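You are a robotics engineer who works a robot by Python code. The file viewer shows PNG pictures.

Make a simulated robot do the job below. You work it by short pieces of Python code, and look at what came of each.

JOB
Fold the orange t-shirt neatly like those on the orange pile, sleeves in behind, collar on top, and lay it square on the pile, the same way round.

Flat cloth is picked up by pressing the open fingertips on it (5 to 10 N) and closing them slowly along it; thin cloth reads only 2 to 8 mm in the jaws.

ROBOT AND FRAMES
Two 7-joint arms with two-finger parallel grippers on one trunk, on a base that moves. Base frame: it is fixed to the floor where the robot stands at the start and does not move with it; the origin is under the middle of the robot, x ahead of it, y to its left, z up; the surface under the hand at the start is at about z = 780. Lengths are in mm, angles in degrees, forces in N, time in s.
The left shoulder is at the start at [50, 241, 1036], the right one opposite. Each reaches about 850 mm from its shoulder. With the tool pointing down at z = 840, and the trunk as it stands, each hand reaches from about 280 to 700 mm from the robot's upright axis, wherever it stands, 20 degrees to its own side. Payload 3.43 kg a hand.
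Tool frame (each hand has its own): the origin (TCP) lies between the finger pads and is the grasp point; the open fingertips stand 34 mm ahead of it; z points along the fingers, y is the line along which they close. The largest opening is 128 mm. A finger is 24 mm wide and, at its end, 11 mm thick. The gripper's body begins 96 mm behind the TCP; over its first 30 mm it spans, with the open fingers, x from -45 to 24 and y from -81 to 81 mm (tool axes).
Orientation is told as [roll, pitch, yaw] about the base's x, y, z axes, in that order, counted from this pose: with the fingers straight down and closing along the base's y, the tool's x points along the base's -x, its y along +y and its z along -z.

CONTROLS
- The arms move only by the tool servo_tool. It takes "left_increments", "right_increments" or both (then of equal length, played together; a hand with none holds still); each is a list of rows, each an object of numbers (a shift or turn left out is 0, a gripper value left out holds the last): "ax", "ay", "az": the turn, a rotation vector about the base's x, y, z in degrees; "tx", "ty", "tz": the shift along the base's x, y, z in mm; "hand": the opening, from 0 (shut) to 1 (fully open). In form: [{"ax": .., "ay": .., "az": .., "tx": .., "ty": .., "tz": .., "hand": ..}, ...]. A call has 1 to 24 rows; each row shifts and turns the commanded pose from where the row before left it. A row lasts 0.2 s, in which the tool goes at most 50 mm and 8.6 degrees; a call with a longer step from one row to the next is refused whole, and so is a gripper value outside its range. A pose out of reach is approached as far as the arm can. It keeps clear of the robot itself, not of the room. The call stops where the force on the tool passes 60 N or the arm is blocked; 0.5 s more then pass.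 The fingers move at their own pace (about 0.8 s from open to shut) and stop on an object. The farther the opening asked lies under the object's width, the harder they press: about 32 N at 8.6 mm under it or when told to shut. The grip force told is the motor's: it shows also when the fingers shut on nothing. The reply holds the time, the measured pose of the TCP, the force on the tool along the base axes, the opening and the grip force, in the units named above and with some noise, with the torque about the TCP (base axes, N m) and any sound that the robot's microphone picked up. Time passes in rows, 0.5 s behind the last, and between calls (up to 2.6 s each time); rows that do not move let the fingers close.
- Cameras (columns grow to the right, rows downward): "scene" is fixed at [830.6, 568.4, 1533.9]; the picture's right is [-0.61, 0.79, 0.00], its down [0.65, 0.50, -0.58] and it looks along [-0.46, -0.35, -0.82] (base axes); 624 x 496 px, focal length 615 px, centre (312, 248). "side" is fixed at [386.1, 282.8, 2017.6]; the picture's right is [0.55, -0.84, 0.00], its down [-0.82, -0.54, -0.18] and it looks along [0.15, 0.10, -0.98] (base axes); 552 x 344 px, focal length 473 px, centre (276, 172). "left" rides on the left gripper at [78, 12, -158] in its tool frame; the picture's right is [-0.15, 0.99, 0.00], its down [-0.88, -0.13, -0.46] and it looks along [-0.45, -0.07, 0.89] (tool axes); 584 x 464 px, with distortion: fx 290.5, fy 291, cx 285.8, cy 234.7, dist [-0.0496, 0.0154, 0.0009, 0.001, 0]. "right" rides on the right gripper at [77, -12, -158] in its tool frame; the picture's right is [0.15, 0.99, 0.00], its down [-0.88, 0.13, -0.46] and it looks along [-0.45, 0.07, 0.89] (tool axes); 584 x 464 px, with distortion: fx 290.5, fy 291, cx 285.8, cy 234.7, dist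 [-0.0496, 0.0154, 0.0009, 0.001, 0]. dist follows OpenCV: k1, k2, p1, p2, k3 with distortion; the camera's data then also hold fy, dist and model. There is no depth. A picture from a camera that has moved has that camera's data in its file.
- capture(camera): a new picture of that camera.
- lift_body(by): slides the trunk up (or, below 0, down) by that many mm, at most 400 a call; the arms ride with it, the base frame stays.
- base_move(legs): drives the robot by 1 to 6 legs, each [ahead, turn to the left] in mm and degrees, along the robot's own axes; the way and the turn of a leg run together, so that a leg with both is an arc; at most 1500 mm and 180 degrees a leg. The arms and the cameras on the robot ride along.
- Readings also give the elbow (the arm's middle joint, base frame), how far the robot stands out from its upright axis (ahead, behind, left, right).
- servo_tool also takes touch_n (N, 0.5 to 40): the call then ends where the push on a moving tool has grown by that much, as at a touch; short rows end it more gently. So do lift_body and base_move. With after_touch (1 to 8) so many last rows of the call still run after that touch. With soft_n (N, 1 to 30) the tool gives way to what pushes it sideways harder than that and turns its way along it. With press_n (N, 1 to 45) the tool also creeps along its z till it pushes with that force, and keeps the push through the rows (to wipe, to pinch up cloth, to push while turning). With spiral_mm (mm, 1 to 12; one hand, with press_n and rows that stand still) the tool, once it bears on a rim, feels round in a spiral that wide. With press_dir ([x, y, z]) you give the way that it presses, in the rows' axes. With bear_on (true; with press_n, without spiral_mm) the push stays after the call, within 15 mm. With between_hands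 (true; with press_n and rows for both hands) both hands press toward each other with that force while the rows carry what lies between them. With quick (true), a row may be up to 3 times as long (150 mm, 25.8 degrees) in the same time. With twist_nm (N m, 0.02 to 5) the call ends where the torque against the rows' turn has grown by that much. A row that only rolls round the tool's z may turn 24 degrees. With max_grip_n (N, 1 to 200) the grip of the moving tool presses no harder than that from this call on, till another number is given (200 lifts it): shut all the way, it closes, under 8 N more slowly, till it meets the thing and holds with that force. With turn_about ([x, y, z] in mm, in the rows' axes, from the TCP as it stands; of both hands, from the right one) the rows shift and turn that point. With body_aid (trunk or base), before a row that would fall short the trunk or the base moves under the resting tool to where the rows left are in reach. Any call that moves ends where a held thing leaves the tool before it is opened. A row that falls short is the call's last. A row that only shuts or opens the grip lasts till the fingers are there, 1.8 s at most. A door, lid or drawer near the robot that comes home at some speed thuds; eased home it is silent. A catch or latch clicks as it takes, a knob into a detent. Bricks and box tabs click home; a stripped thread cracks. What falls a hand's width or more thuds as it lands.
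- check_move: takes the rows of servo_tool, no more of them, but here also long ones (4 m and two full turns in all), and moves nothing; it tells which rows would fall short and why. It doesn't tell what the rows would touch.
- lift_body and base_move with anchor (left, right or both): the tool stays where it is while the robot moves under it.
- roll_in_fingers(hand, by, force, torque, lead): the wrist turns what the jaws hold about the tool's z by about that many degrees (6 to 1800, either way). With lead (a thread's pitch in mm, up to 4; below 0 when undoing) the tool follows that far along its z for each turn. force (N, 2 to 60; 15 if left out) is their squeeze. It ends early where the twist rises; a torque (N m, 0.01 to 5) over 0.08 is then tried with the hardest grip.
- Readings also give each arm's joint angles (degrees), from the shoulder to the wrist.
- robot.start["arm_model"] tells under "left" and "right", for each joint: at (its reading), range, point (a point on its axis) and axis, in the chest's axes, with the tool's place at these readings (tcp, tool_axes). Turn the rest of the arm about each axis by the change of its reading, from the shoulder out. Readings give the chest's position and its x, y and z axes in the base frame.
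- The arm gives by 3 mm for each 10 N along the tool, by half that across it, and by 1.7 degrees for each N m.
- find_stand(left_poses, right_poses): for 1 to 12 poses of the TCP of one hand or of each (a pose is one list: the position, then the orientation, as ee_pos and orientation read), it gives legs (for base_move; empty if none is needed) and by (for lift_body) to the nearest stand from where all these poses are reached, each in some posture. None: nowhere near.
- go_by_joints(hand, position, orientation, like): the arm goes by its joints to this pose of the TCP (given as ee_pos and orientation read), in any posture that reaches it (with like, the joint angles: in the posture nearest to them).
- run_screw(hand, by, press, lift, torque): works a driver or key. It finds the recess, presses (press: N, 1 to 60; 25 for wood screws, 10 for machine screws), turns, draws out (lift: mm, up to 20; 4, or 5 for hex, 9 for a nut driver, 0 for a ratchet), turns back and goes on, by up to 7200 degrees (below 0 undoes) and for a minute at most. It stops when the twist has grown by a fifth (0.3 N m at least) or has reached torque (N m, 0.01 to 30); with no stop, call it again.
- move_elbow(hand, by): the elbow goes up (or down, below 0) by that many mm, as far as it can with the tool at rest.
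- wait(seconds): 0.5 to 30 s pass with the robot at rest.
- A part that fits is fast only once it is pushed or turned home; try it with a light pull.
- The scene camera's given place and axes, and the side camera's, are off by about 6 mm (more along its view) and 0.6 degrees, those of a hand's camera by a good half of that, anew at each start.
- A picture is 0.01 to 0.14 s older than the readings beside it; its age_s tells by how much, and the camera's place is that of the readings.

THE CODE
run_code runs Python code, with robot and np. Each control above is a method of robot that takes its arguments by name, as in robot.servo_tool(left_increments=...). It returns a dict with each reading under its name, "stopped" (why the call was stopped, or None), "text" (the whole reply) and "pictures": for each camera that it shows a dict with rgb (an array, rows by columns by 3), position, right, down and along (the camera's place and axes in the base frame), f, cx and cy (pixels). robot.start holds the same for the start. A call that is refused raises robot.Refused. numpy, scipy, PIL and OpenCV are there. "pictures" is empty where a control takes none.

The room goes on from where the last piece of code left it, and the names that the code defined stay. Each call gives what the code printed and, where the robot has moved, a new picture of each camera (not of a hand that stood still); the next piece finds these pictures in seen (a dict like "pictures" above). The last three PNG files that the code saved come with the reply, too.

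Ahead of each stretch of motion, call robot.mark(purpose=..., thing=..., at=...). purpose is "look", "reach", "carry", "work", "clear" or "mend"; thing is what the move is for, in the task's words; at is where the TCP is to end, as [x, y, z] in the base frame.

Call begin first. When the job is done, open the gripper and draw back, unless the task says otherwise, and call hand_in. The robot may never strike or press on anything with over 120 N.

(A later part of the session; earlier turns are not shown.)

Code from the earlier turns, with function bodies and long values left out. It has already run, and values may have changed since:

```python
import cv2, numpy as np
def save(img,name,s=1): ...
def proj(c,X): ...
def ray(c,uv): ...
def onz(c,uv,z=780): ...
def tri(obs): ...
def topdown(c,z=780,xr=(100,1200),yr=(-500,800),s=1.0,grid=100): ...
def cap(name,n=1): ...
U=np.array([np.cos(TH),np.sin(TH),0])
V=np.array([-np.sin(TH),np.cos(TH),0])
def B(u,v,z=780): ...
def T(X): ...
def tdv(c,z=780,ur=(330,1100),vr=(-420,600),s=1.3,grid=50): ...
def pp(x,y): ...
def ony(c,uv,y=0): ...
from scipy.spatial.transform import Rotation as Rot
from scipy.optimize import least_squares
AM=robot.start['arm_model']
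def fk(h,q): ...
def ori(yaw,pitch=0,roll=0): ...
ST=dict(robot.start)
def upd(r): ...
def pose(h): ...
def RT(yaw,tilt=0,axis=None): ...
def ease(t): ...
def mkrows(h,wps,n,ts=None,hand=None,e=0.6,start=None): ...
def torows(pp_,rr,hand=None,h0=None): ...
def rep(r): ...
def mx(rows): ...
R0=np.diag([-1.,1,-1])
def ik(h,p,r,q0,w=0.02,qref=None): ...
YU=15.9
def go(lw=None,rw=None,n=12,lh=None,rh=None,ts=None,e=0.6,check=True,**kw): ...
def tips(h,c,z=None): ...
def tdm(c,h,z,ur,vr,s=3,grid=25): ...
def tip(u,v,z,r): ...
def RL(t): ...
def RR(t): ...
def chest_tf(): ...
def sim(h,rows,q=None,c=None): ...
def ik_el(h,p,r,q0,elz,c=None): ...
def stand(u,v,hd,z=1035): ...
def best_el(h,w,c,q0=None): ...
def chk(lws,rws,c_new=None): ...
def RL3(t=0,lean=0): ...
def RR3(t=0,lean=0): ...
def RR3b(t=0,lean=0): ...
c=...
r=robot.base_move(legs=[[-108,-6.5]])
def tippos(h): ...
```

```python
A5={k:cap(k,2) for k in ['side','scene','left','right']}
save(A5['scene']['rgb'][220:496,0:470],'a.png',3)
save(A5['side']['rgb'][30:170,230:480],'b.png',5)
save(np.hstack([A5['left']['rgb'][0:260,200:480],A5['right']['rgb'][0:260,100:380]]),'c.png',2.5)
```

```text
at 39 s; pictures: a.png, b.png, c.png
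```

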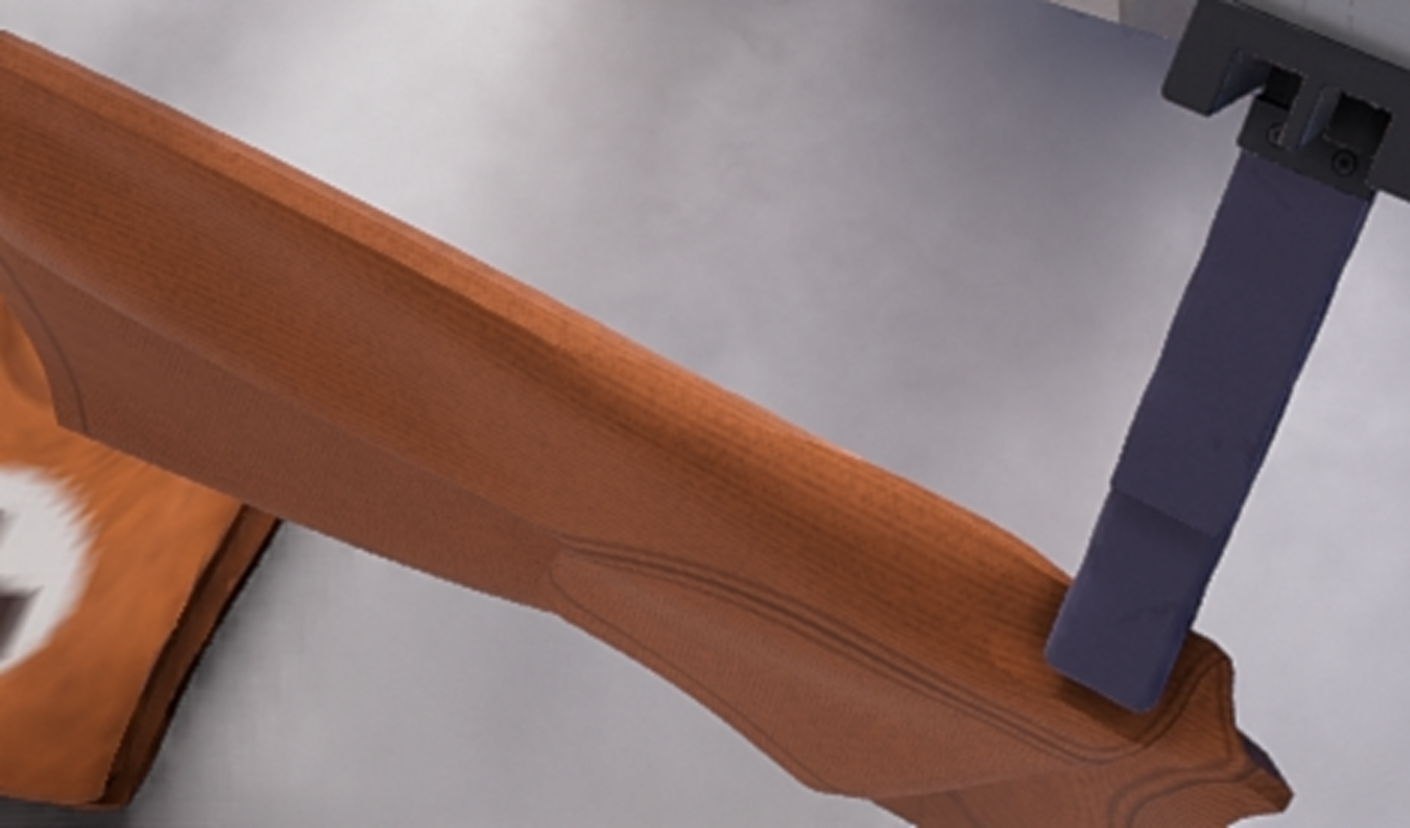

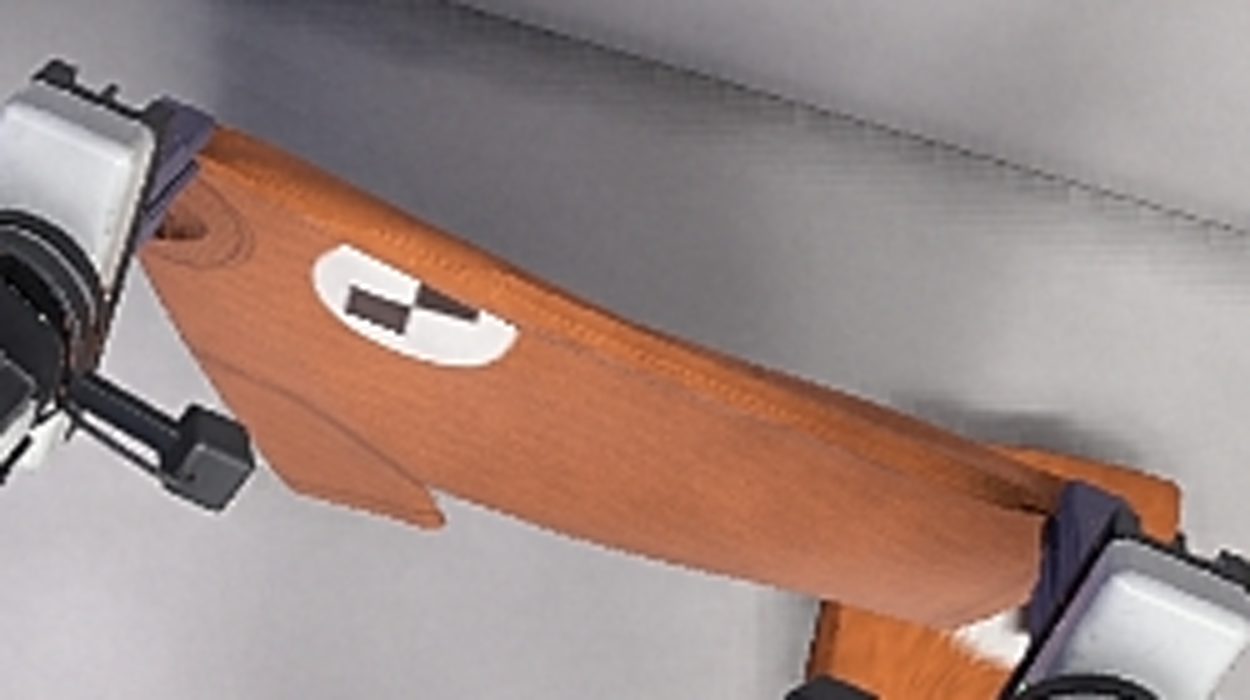

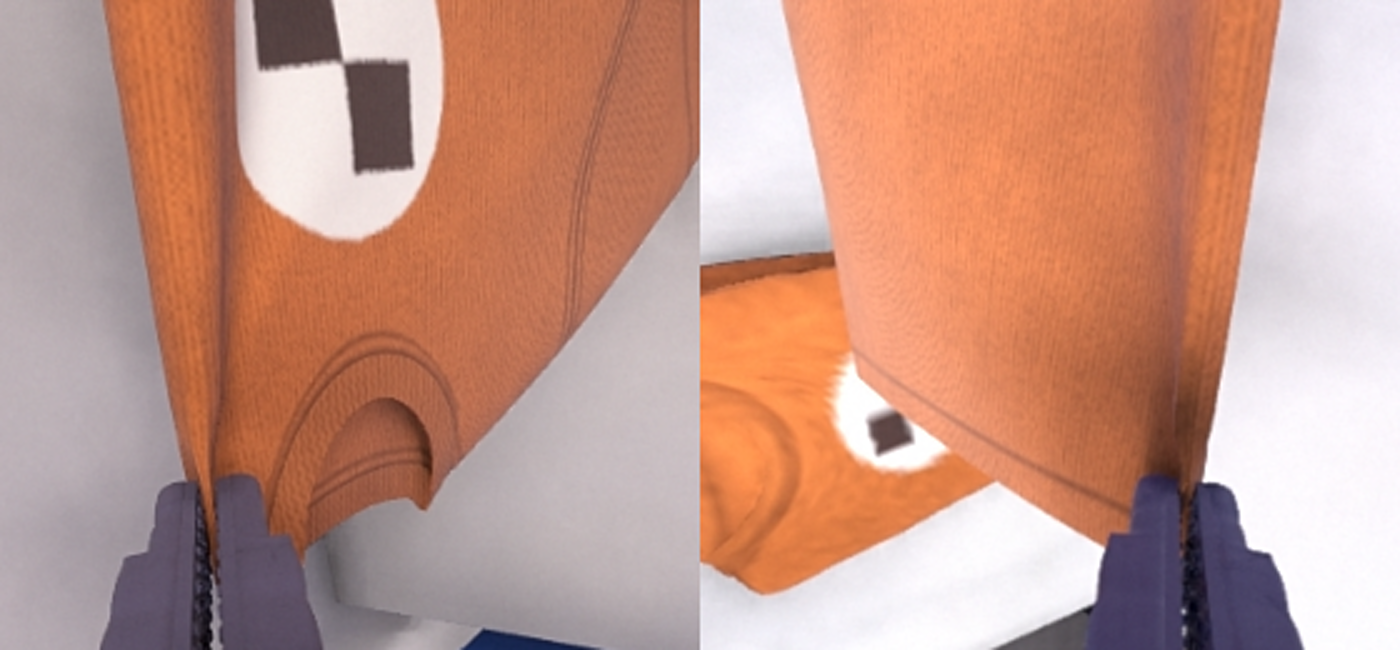

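```python
lw=[tip(700,308,1058,RL(30)),tip(566,308,922,RL(8)),tip(432,308,791,RL(-14))]
rw=[tip(700,-77,1058,RR(30)),tip(566,-77,922,RR(10)),tip(432,-77,791,RR(-6))]
ts=[0.27,0.63,1]
lr=mkrows('left',lw,24,ts,e=0.5)
o=sim('left',lr)
for q,e,el in o[5::6]: print('   ',q.round(),round(e,1),el.round())
if max(x[2][1] for x in o)<550:
    r=go(lw,rw,n=24,ts=ts,e=0.5)
```

```text
[ 151.   33. -137.   81.  119.  -66.  124.] 0.0 [ 318.  459. 1263.]
    [ 154.   39. -141.  101.  123.  -71.  132.] 0.0 [ 300.  488. 1253.]
    [ 150.   43. -146.  115.  126.  -70.  137.] 0.0 [ 311.  507. 1229.]
    [ 139.   46. -147.  122.  124.  -69.  141.] 0.0 [ 335.  519. 1193.]
[array([26.4,  3.2]), array([27.4,  2.9])]
stopped: None | base [78.3, 95.9, 13.3] chest [81.0, 98.6, 1034.7]
left uvz [440.6 307.6 824. ] ori [13.9, 0.2, 105.9] F [0.4, -0.5, -0.7] w 3.8 g 32.1 elbow [ 338.  552. 1129.] q [124.4, 56.3, -126.9, 121.9, 114.4, -81.4, 148.1]
right uvz [435.7 -76.9 824.5] ori [-5.8, 0.0, -74.1] F [-1.0, 0.6, 0.4] w 3.0 g 31.9 elbow [ 359. -326. 1195.] q [128.1, 30.6, -127.3, 121.9, -61.8, 63.7, -20.7]
at 45 s; pictures: scene, right, left, side
```

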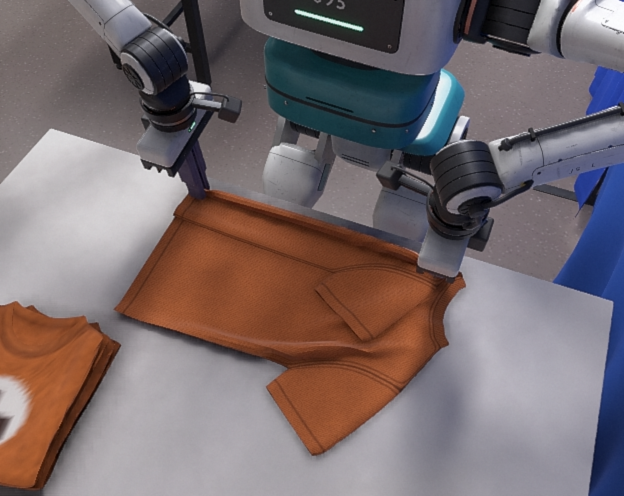

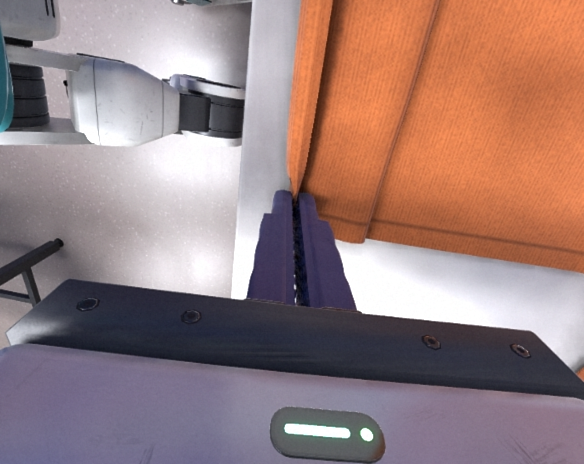

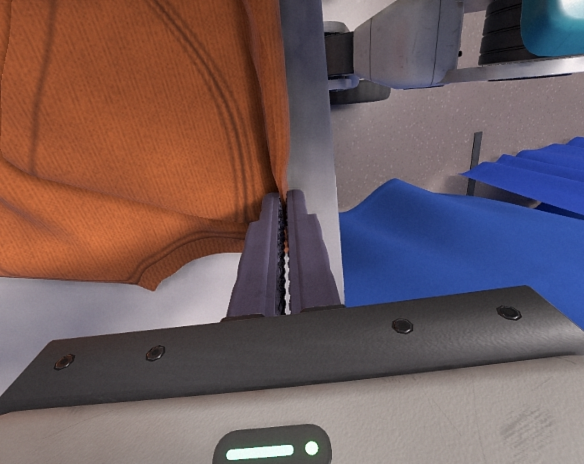

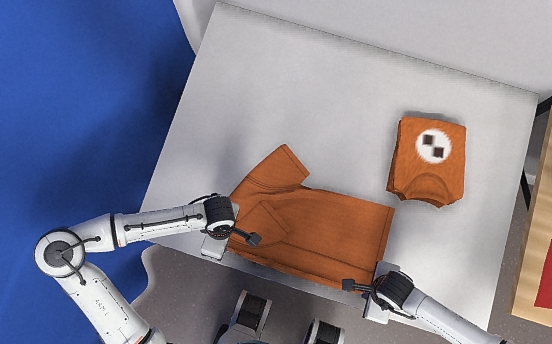

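```python
A6={k:cap(k,3) for k in ['side','scene','left','right']}
save(tdv(A6['scene'],z=784,ur=(370,820),vr=(-170,420),s=2.3,grid=25),'a.png')
save(tdv(A6['side'],z=784,ur=(370,820),vr=(-170,420),s=2.3,grid=25),'b.png')
save(A6['scene']['rgb'][170:470,100:490],'c.png',3.5)
```

```text
at 45 s; pictures: a.png, b.png, c.png
```

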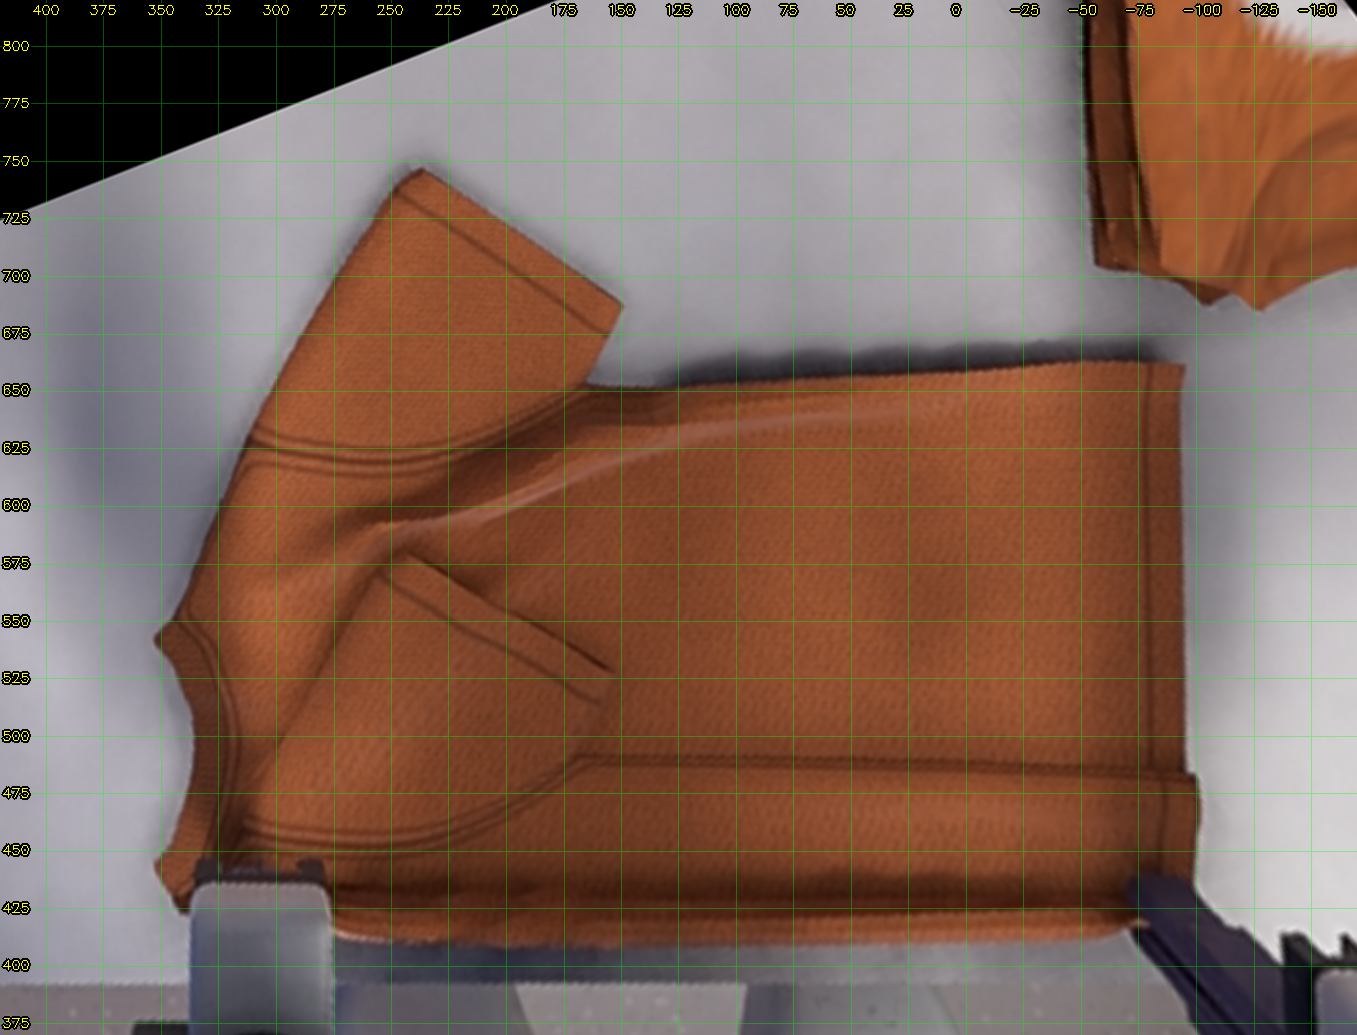

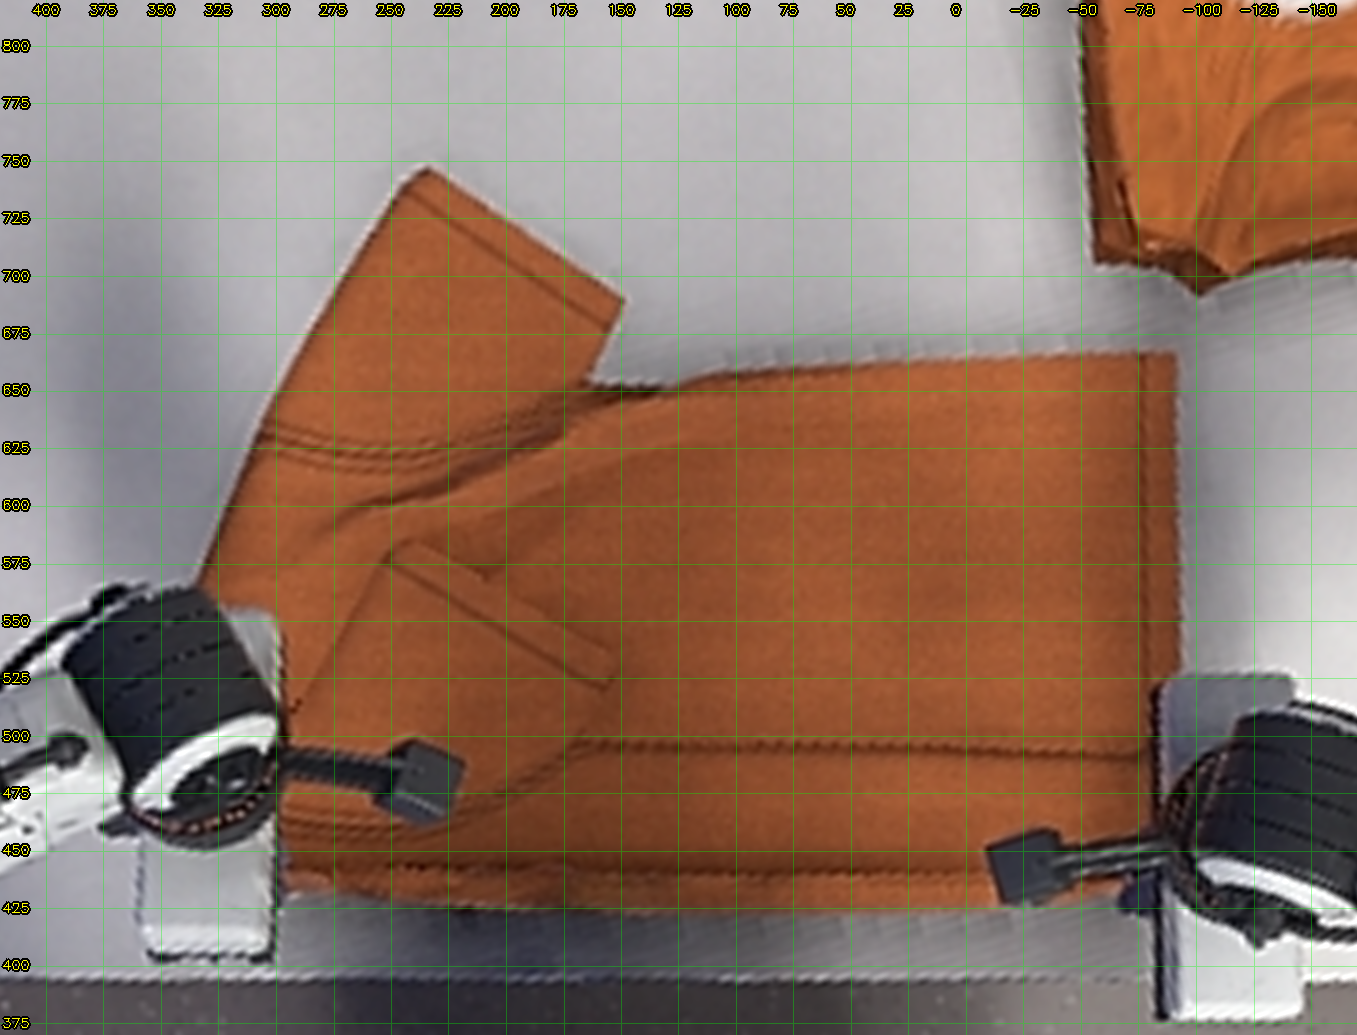

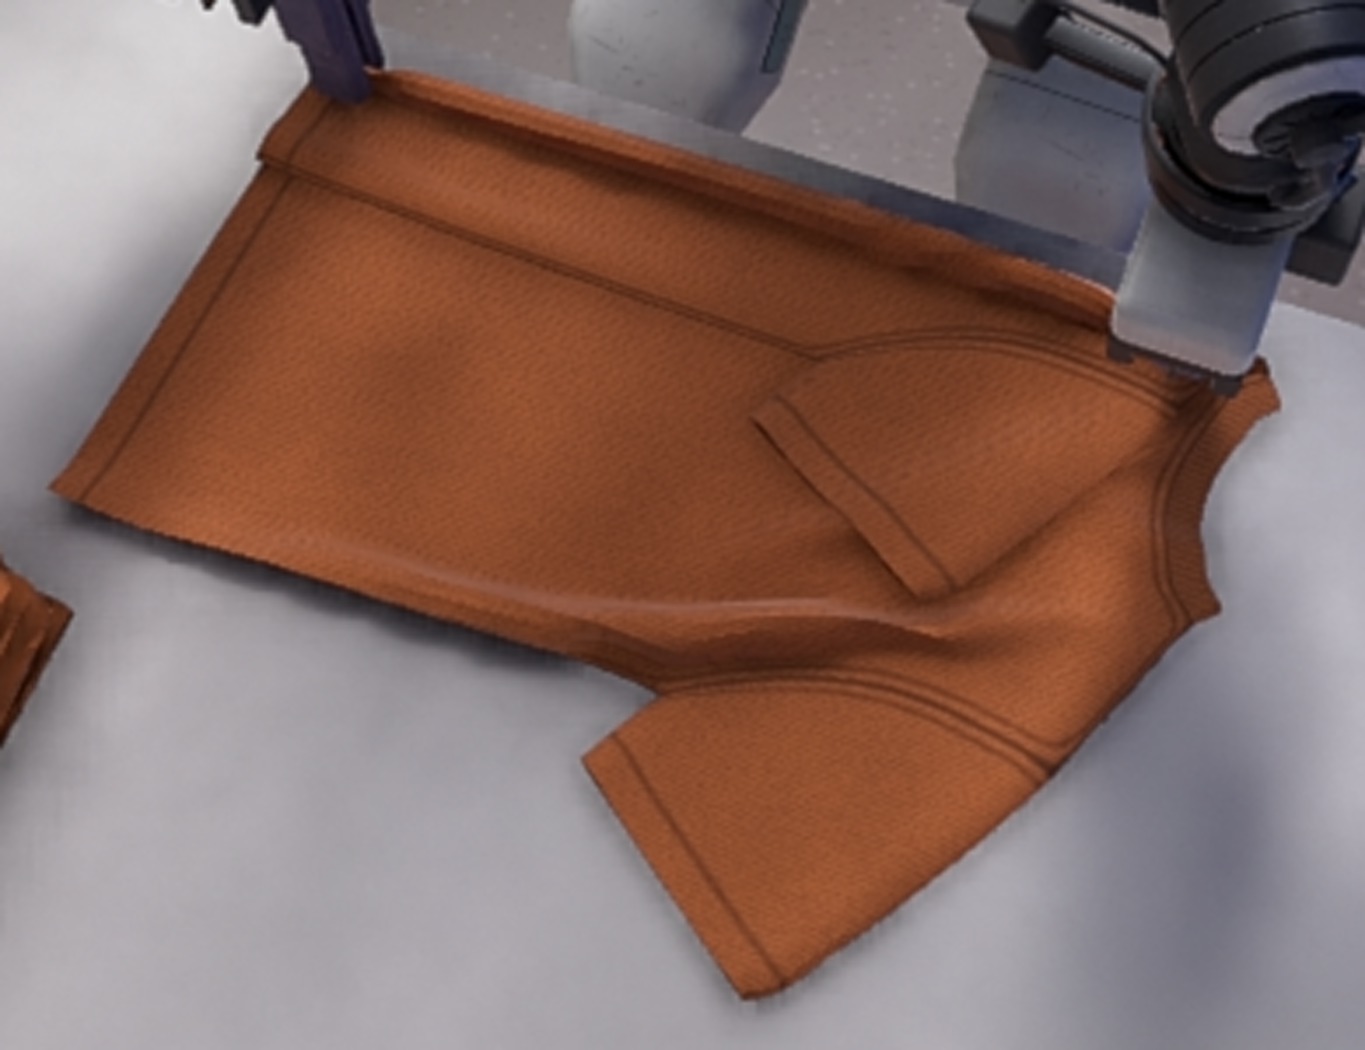

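```python
robot.mark(purpose='reach',thing='orange t-shirt: far sleeve and hem corner',at=B(712,226,816).tolist())
def withopen(rows,val,k=3,dz=0.6):
    return [dict(tz=dz,hand=val) for _ in range(k)]+rows
lw=[tip(436,306,845,RL(-12)),tip(690,232,850,RL(-1)),tip(712,226,797,RL(0))]
rw=[tip(434,-77,845,RR(-5)),tip(620,-75,850,RR(0)),tip(634,-75,797,RR(0))]
ts=[0.22,0.76,1]
lr=withopen(mkrows('left',lw,17,ts,0.30),0.30); rr=withopen(mkrows('right',rw,17,ts,0.30),0.30)
print(mx(lr[3:]),robot.check_move(left_increments=lr,right_increments=rr)['text'])
r=robot.servo_tool(left_increments=lr,right_increments=rr); rep(r)
A7={k:cap(k,3) for k in ['side','scene','left','right']}
save(tdm(A7['scene'],['left','right'],784,(370,820),(-170,420),2.3),'a.png')
save(tdm(A7['side'],['left','right'],784,(370,820),(-170,420),2.3),'b.png')
save(np.hstack([tdm(A7['left'],'left',784,(390,790),(60,290),2.8),tdm(A7['right'],'right',784,(390,790),(-120,120),2.8)]),'c.png')
```

```text
(np.float64(51.50016828837892), np.float64(1.5564903393114289)) every row is in reach
Traceback (most recent call last):
  File "code27", line 10, in <module>
    r=robot.servo_tool(left_increments=lr,right_increments=rr); rep(r)
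Refused: row 12 steps farther than a row can; nothing moved
at 45 s; pictures: scene, side
```

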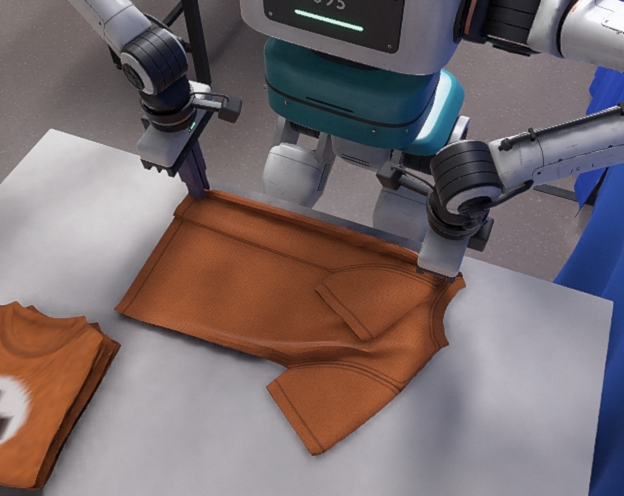

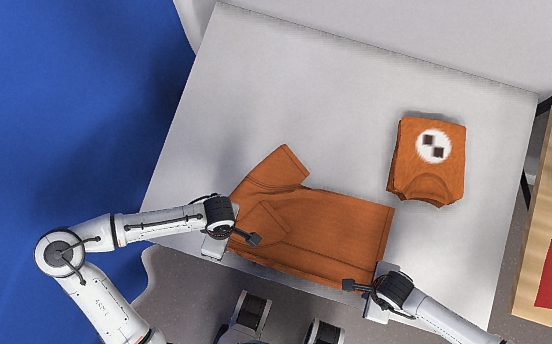

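```python
lr=withopen(mkrows('left',lw,21,ts,0.30,e=0.4),0.30); rr=withopen(mkrows('right',rw,21,ts,0.30,e=0.4),0.30)
print(mx(lr[3:]),robot.check_move(left_increments=lr,right_increments=rr)['text'])
r=robot.servo_tool(left_increments=lr,right_increments=rr); rep(r)
A7={k:cap(k,3) for k in ['side','scene','left','right']}
save(tdm(A7['scene'],['left','right'],784,(370,820),(-170,420),2.3),'a.png')
save(tdm(A7['side'],['left','right'],784,(370,820),(-170,420),2.3),'b.png')
save(np.hstack([tdm(A7['left'],'left',784,(390,790),(60,290),2.8),tdm(A7['right'],'right',784,(390,790),(-120,120),2.8)]),'c.png')
```

```text
(np.float64(38.59974716090789), np.float64(1.163581246725613)) every row is in reach
stopped: None | base [78.3, 95.9, 13.3] chest [81.0, 98.6, 1035.6]
left uvz [712.1 226.2 832.7] ori [0.4, -0.3, 105.9] F [0.2, 0.7, -0.5] w 38.8 g 0.0 elbow [ 460.  380. 1112.] q [106.6, 18.8, -118.7, 57.2, 116.1, -80.6, 124.8]
right uvz [633.4 -75.2 832.6] ori [-0.3, -0.2, -74.2] F [-0.1, 0.1, 0.1] w 38.4 g 0.0 elbow [ 417. -264. 1150.] q [114.5, 18.0, -124.0, 77.0, -60.0, 72.7, -45.5]
at 51 s; pictures: scene, right, left, side, a.png, b.png, c.png
```

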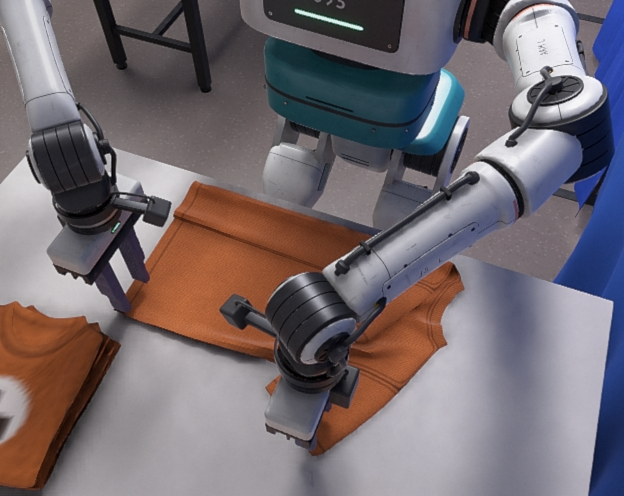

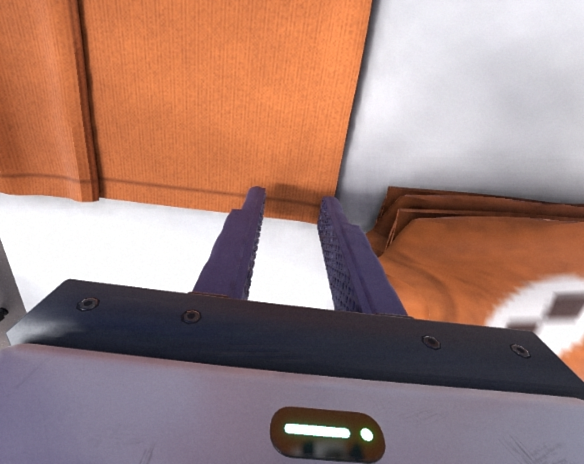

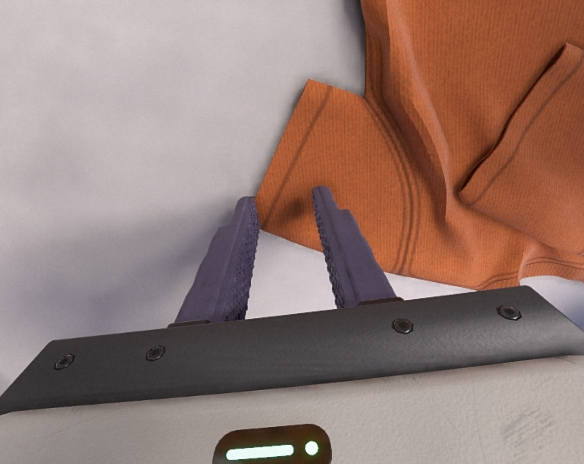

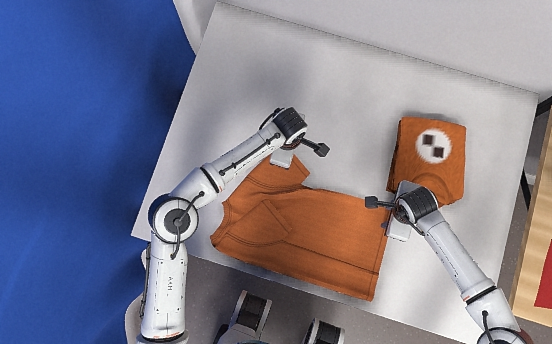

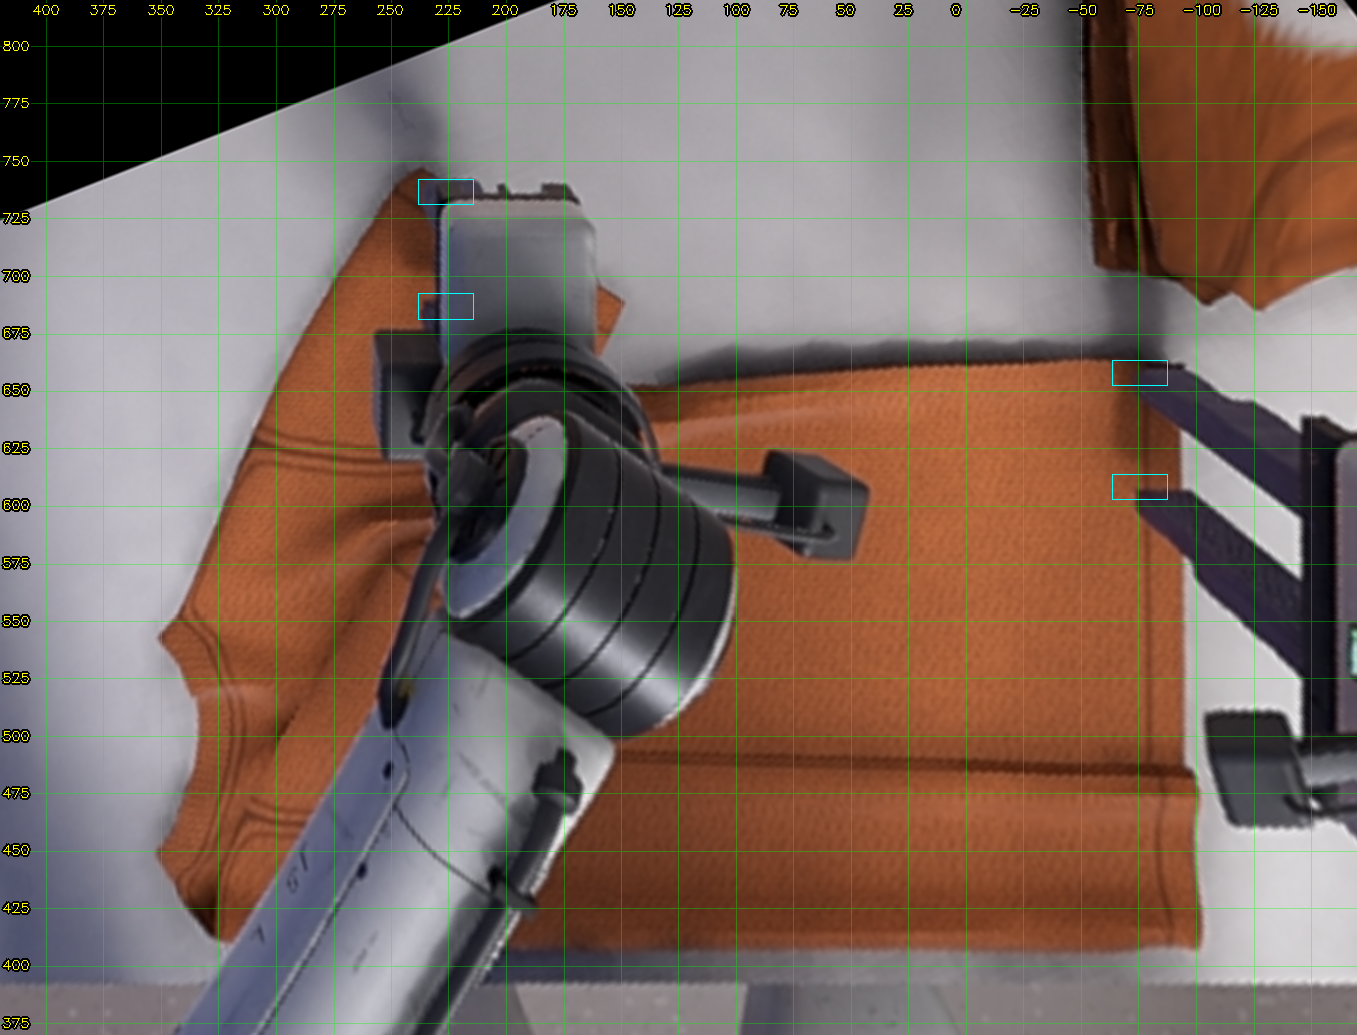

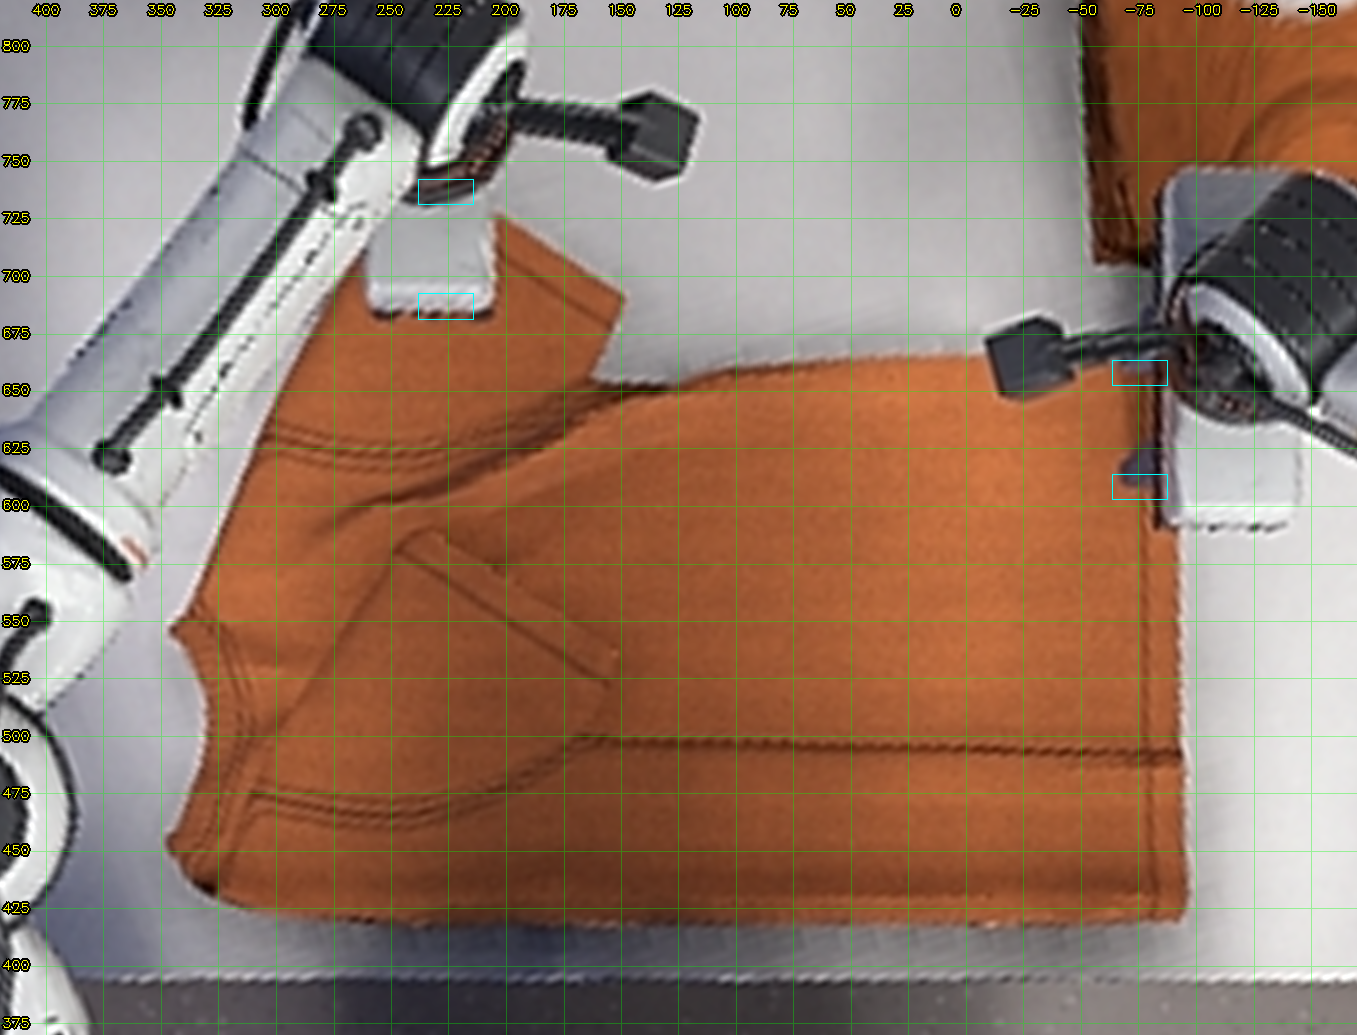

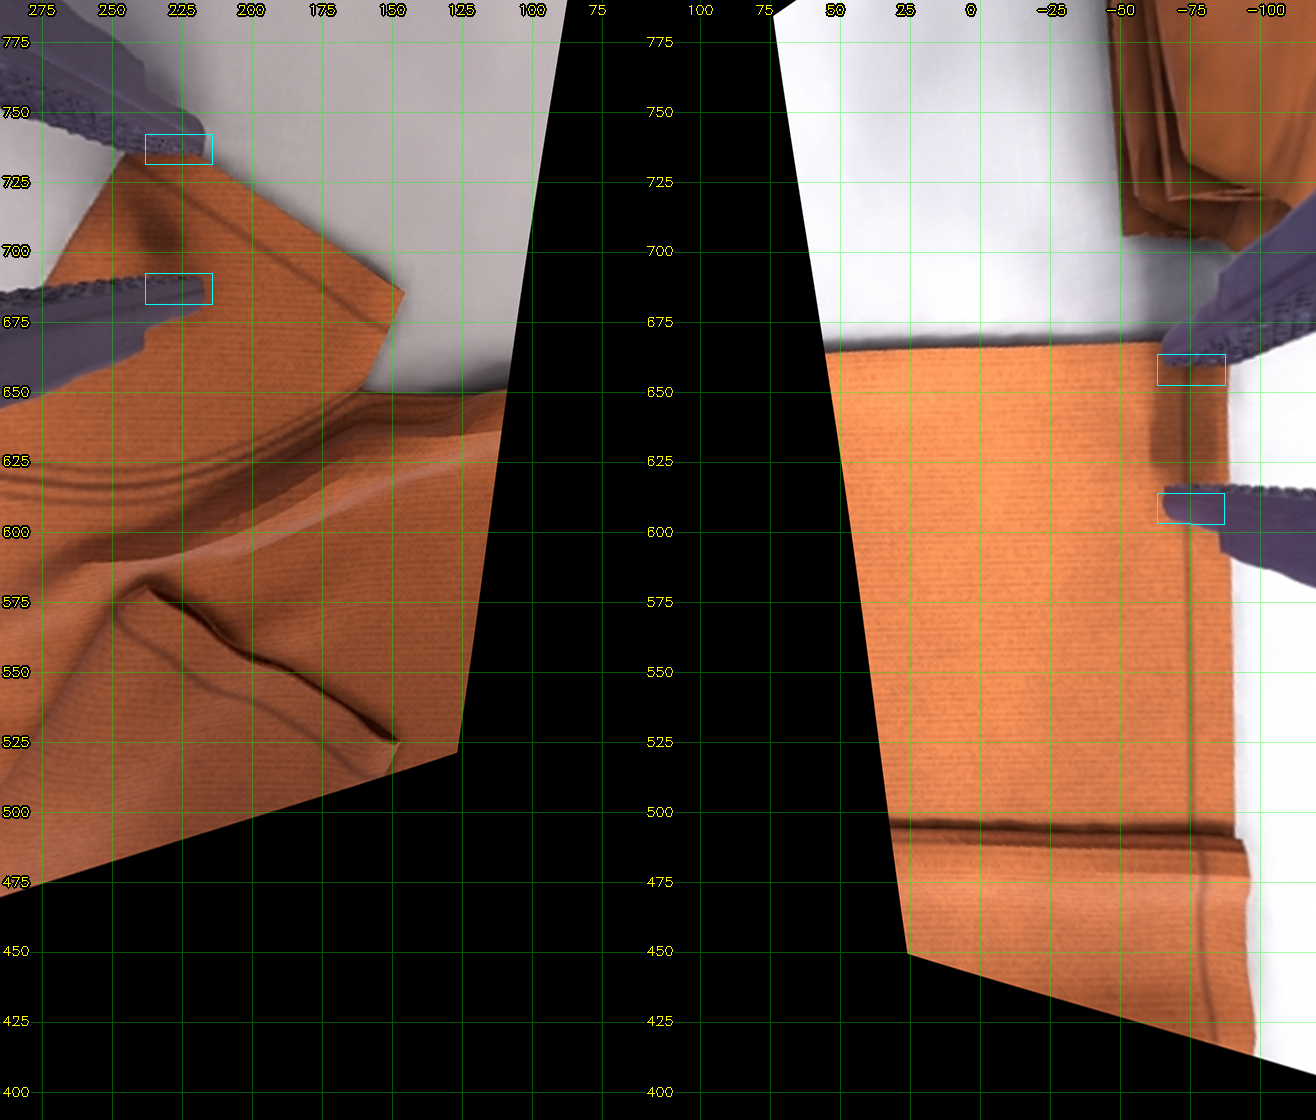

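```python
def row(d=(0,0,0),hand=None):
    x=B(*d); r_=dict(tx=float(x[0]),ty=float(x[1]),tz=float(x[2]))
    if hand is not None: r_['hand']=float(hand)
    return r_
def pinch_rows(pre,shift,w0,npre=3,nstill=6,ncl=7):
    rows=[row(np.array(pre)/npre) for _ in range(npre)]+[row() for _ in range(nstill)]
    ws=np.linspace(w0,0.085,ncl+1)[1:]
    rows+=[row(np.array(shift)/(ncl+1),w) for w in ws]+[row(np.array(shift)/(ncl+1),0.0)]+[row(hand=0.0) for _ in range(3)]
    return rows
robot.mark(purpose='reach',thing='orange t-shirt: far sleeve and hem corner',at=B(708,230,816).tolist())
lr=pinch_rows((-4,4,-9),(0,0,0),0.30); rr=pinch_rows((-1,3,-9),(-15,0,0),0.30)
r=robot.servo_tool(left_increments=lr,right_increments=rr,press_n=8); rep(r)
A8={k:cap(k,2) for k in ['side','scene','left','right']}
save(tdm(A8['side'],['left','right'],784,(370,820),(-170,420),2.3),'b.png')
save(np.hstack([tdm(A8['left'],'left',784,(390,790),(60,330),2.6),tdm(A8['right'],'right',784,(390,790),(-120,120),2.6)]),'c.png')
```

```text
stopped: None | base [78.3, 95.9, 13.3] chest [80.0, 98.2, 1035.7]
left uvz [708.5 229.8 816. ] ori [-0.1, -0.1, 105.8] F [0.7, 0.5, 8.3] w 2.7 g 4.4 elbow [ 460.  388. 1105.] q [105.3, 20.4, -118.6, 59.8, 114.4, -78.2, 126.0]
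right uvz [618.7 -71.2 816.5] ori [0.3, -0.1, -74.1] F [2.6, 0.7, 8.0] w 4.2 g 9.6 elbow [ 415. -270. 1148.] q [114.2, 19.1, -124.5, 82.1, -62.2, 69.5, -41.9]
at 55 s; pictures: scene, right, left, side, b.png, c.png
```

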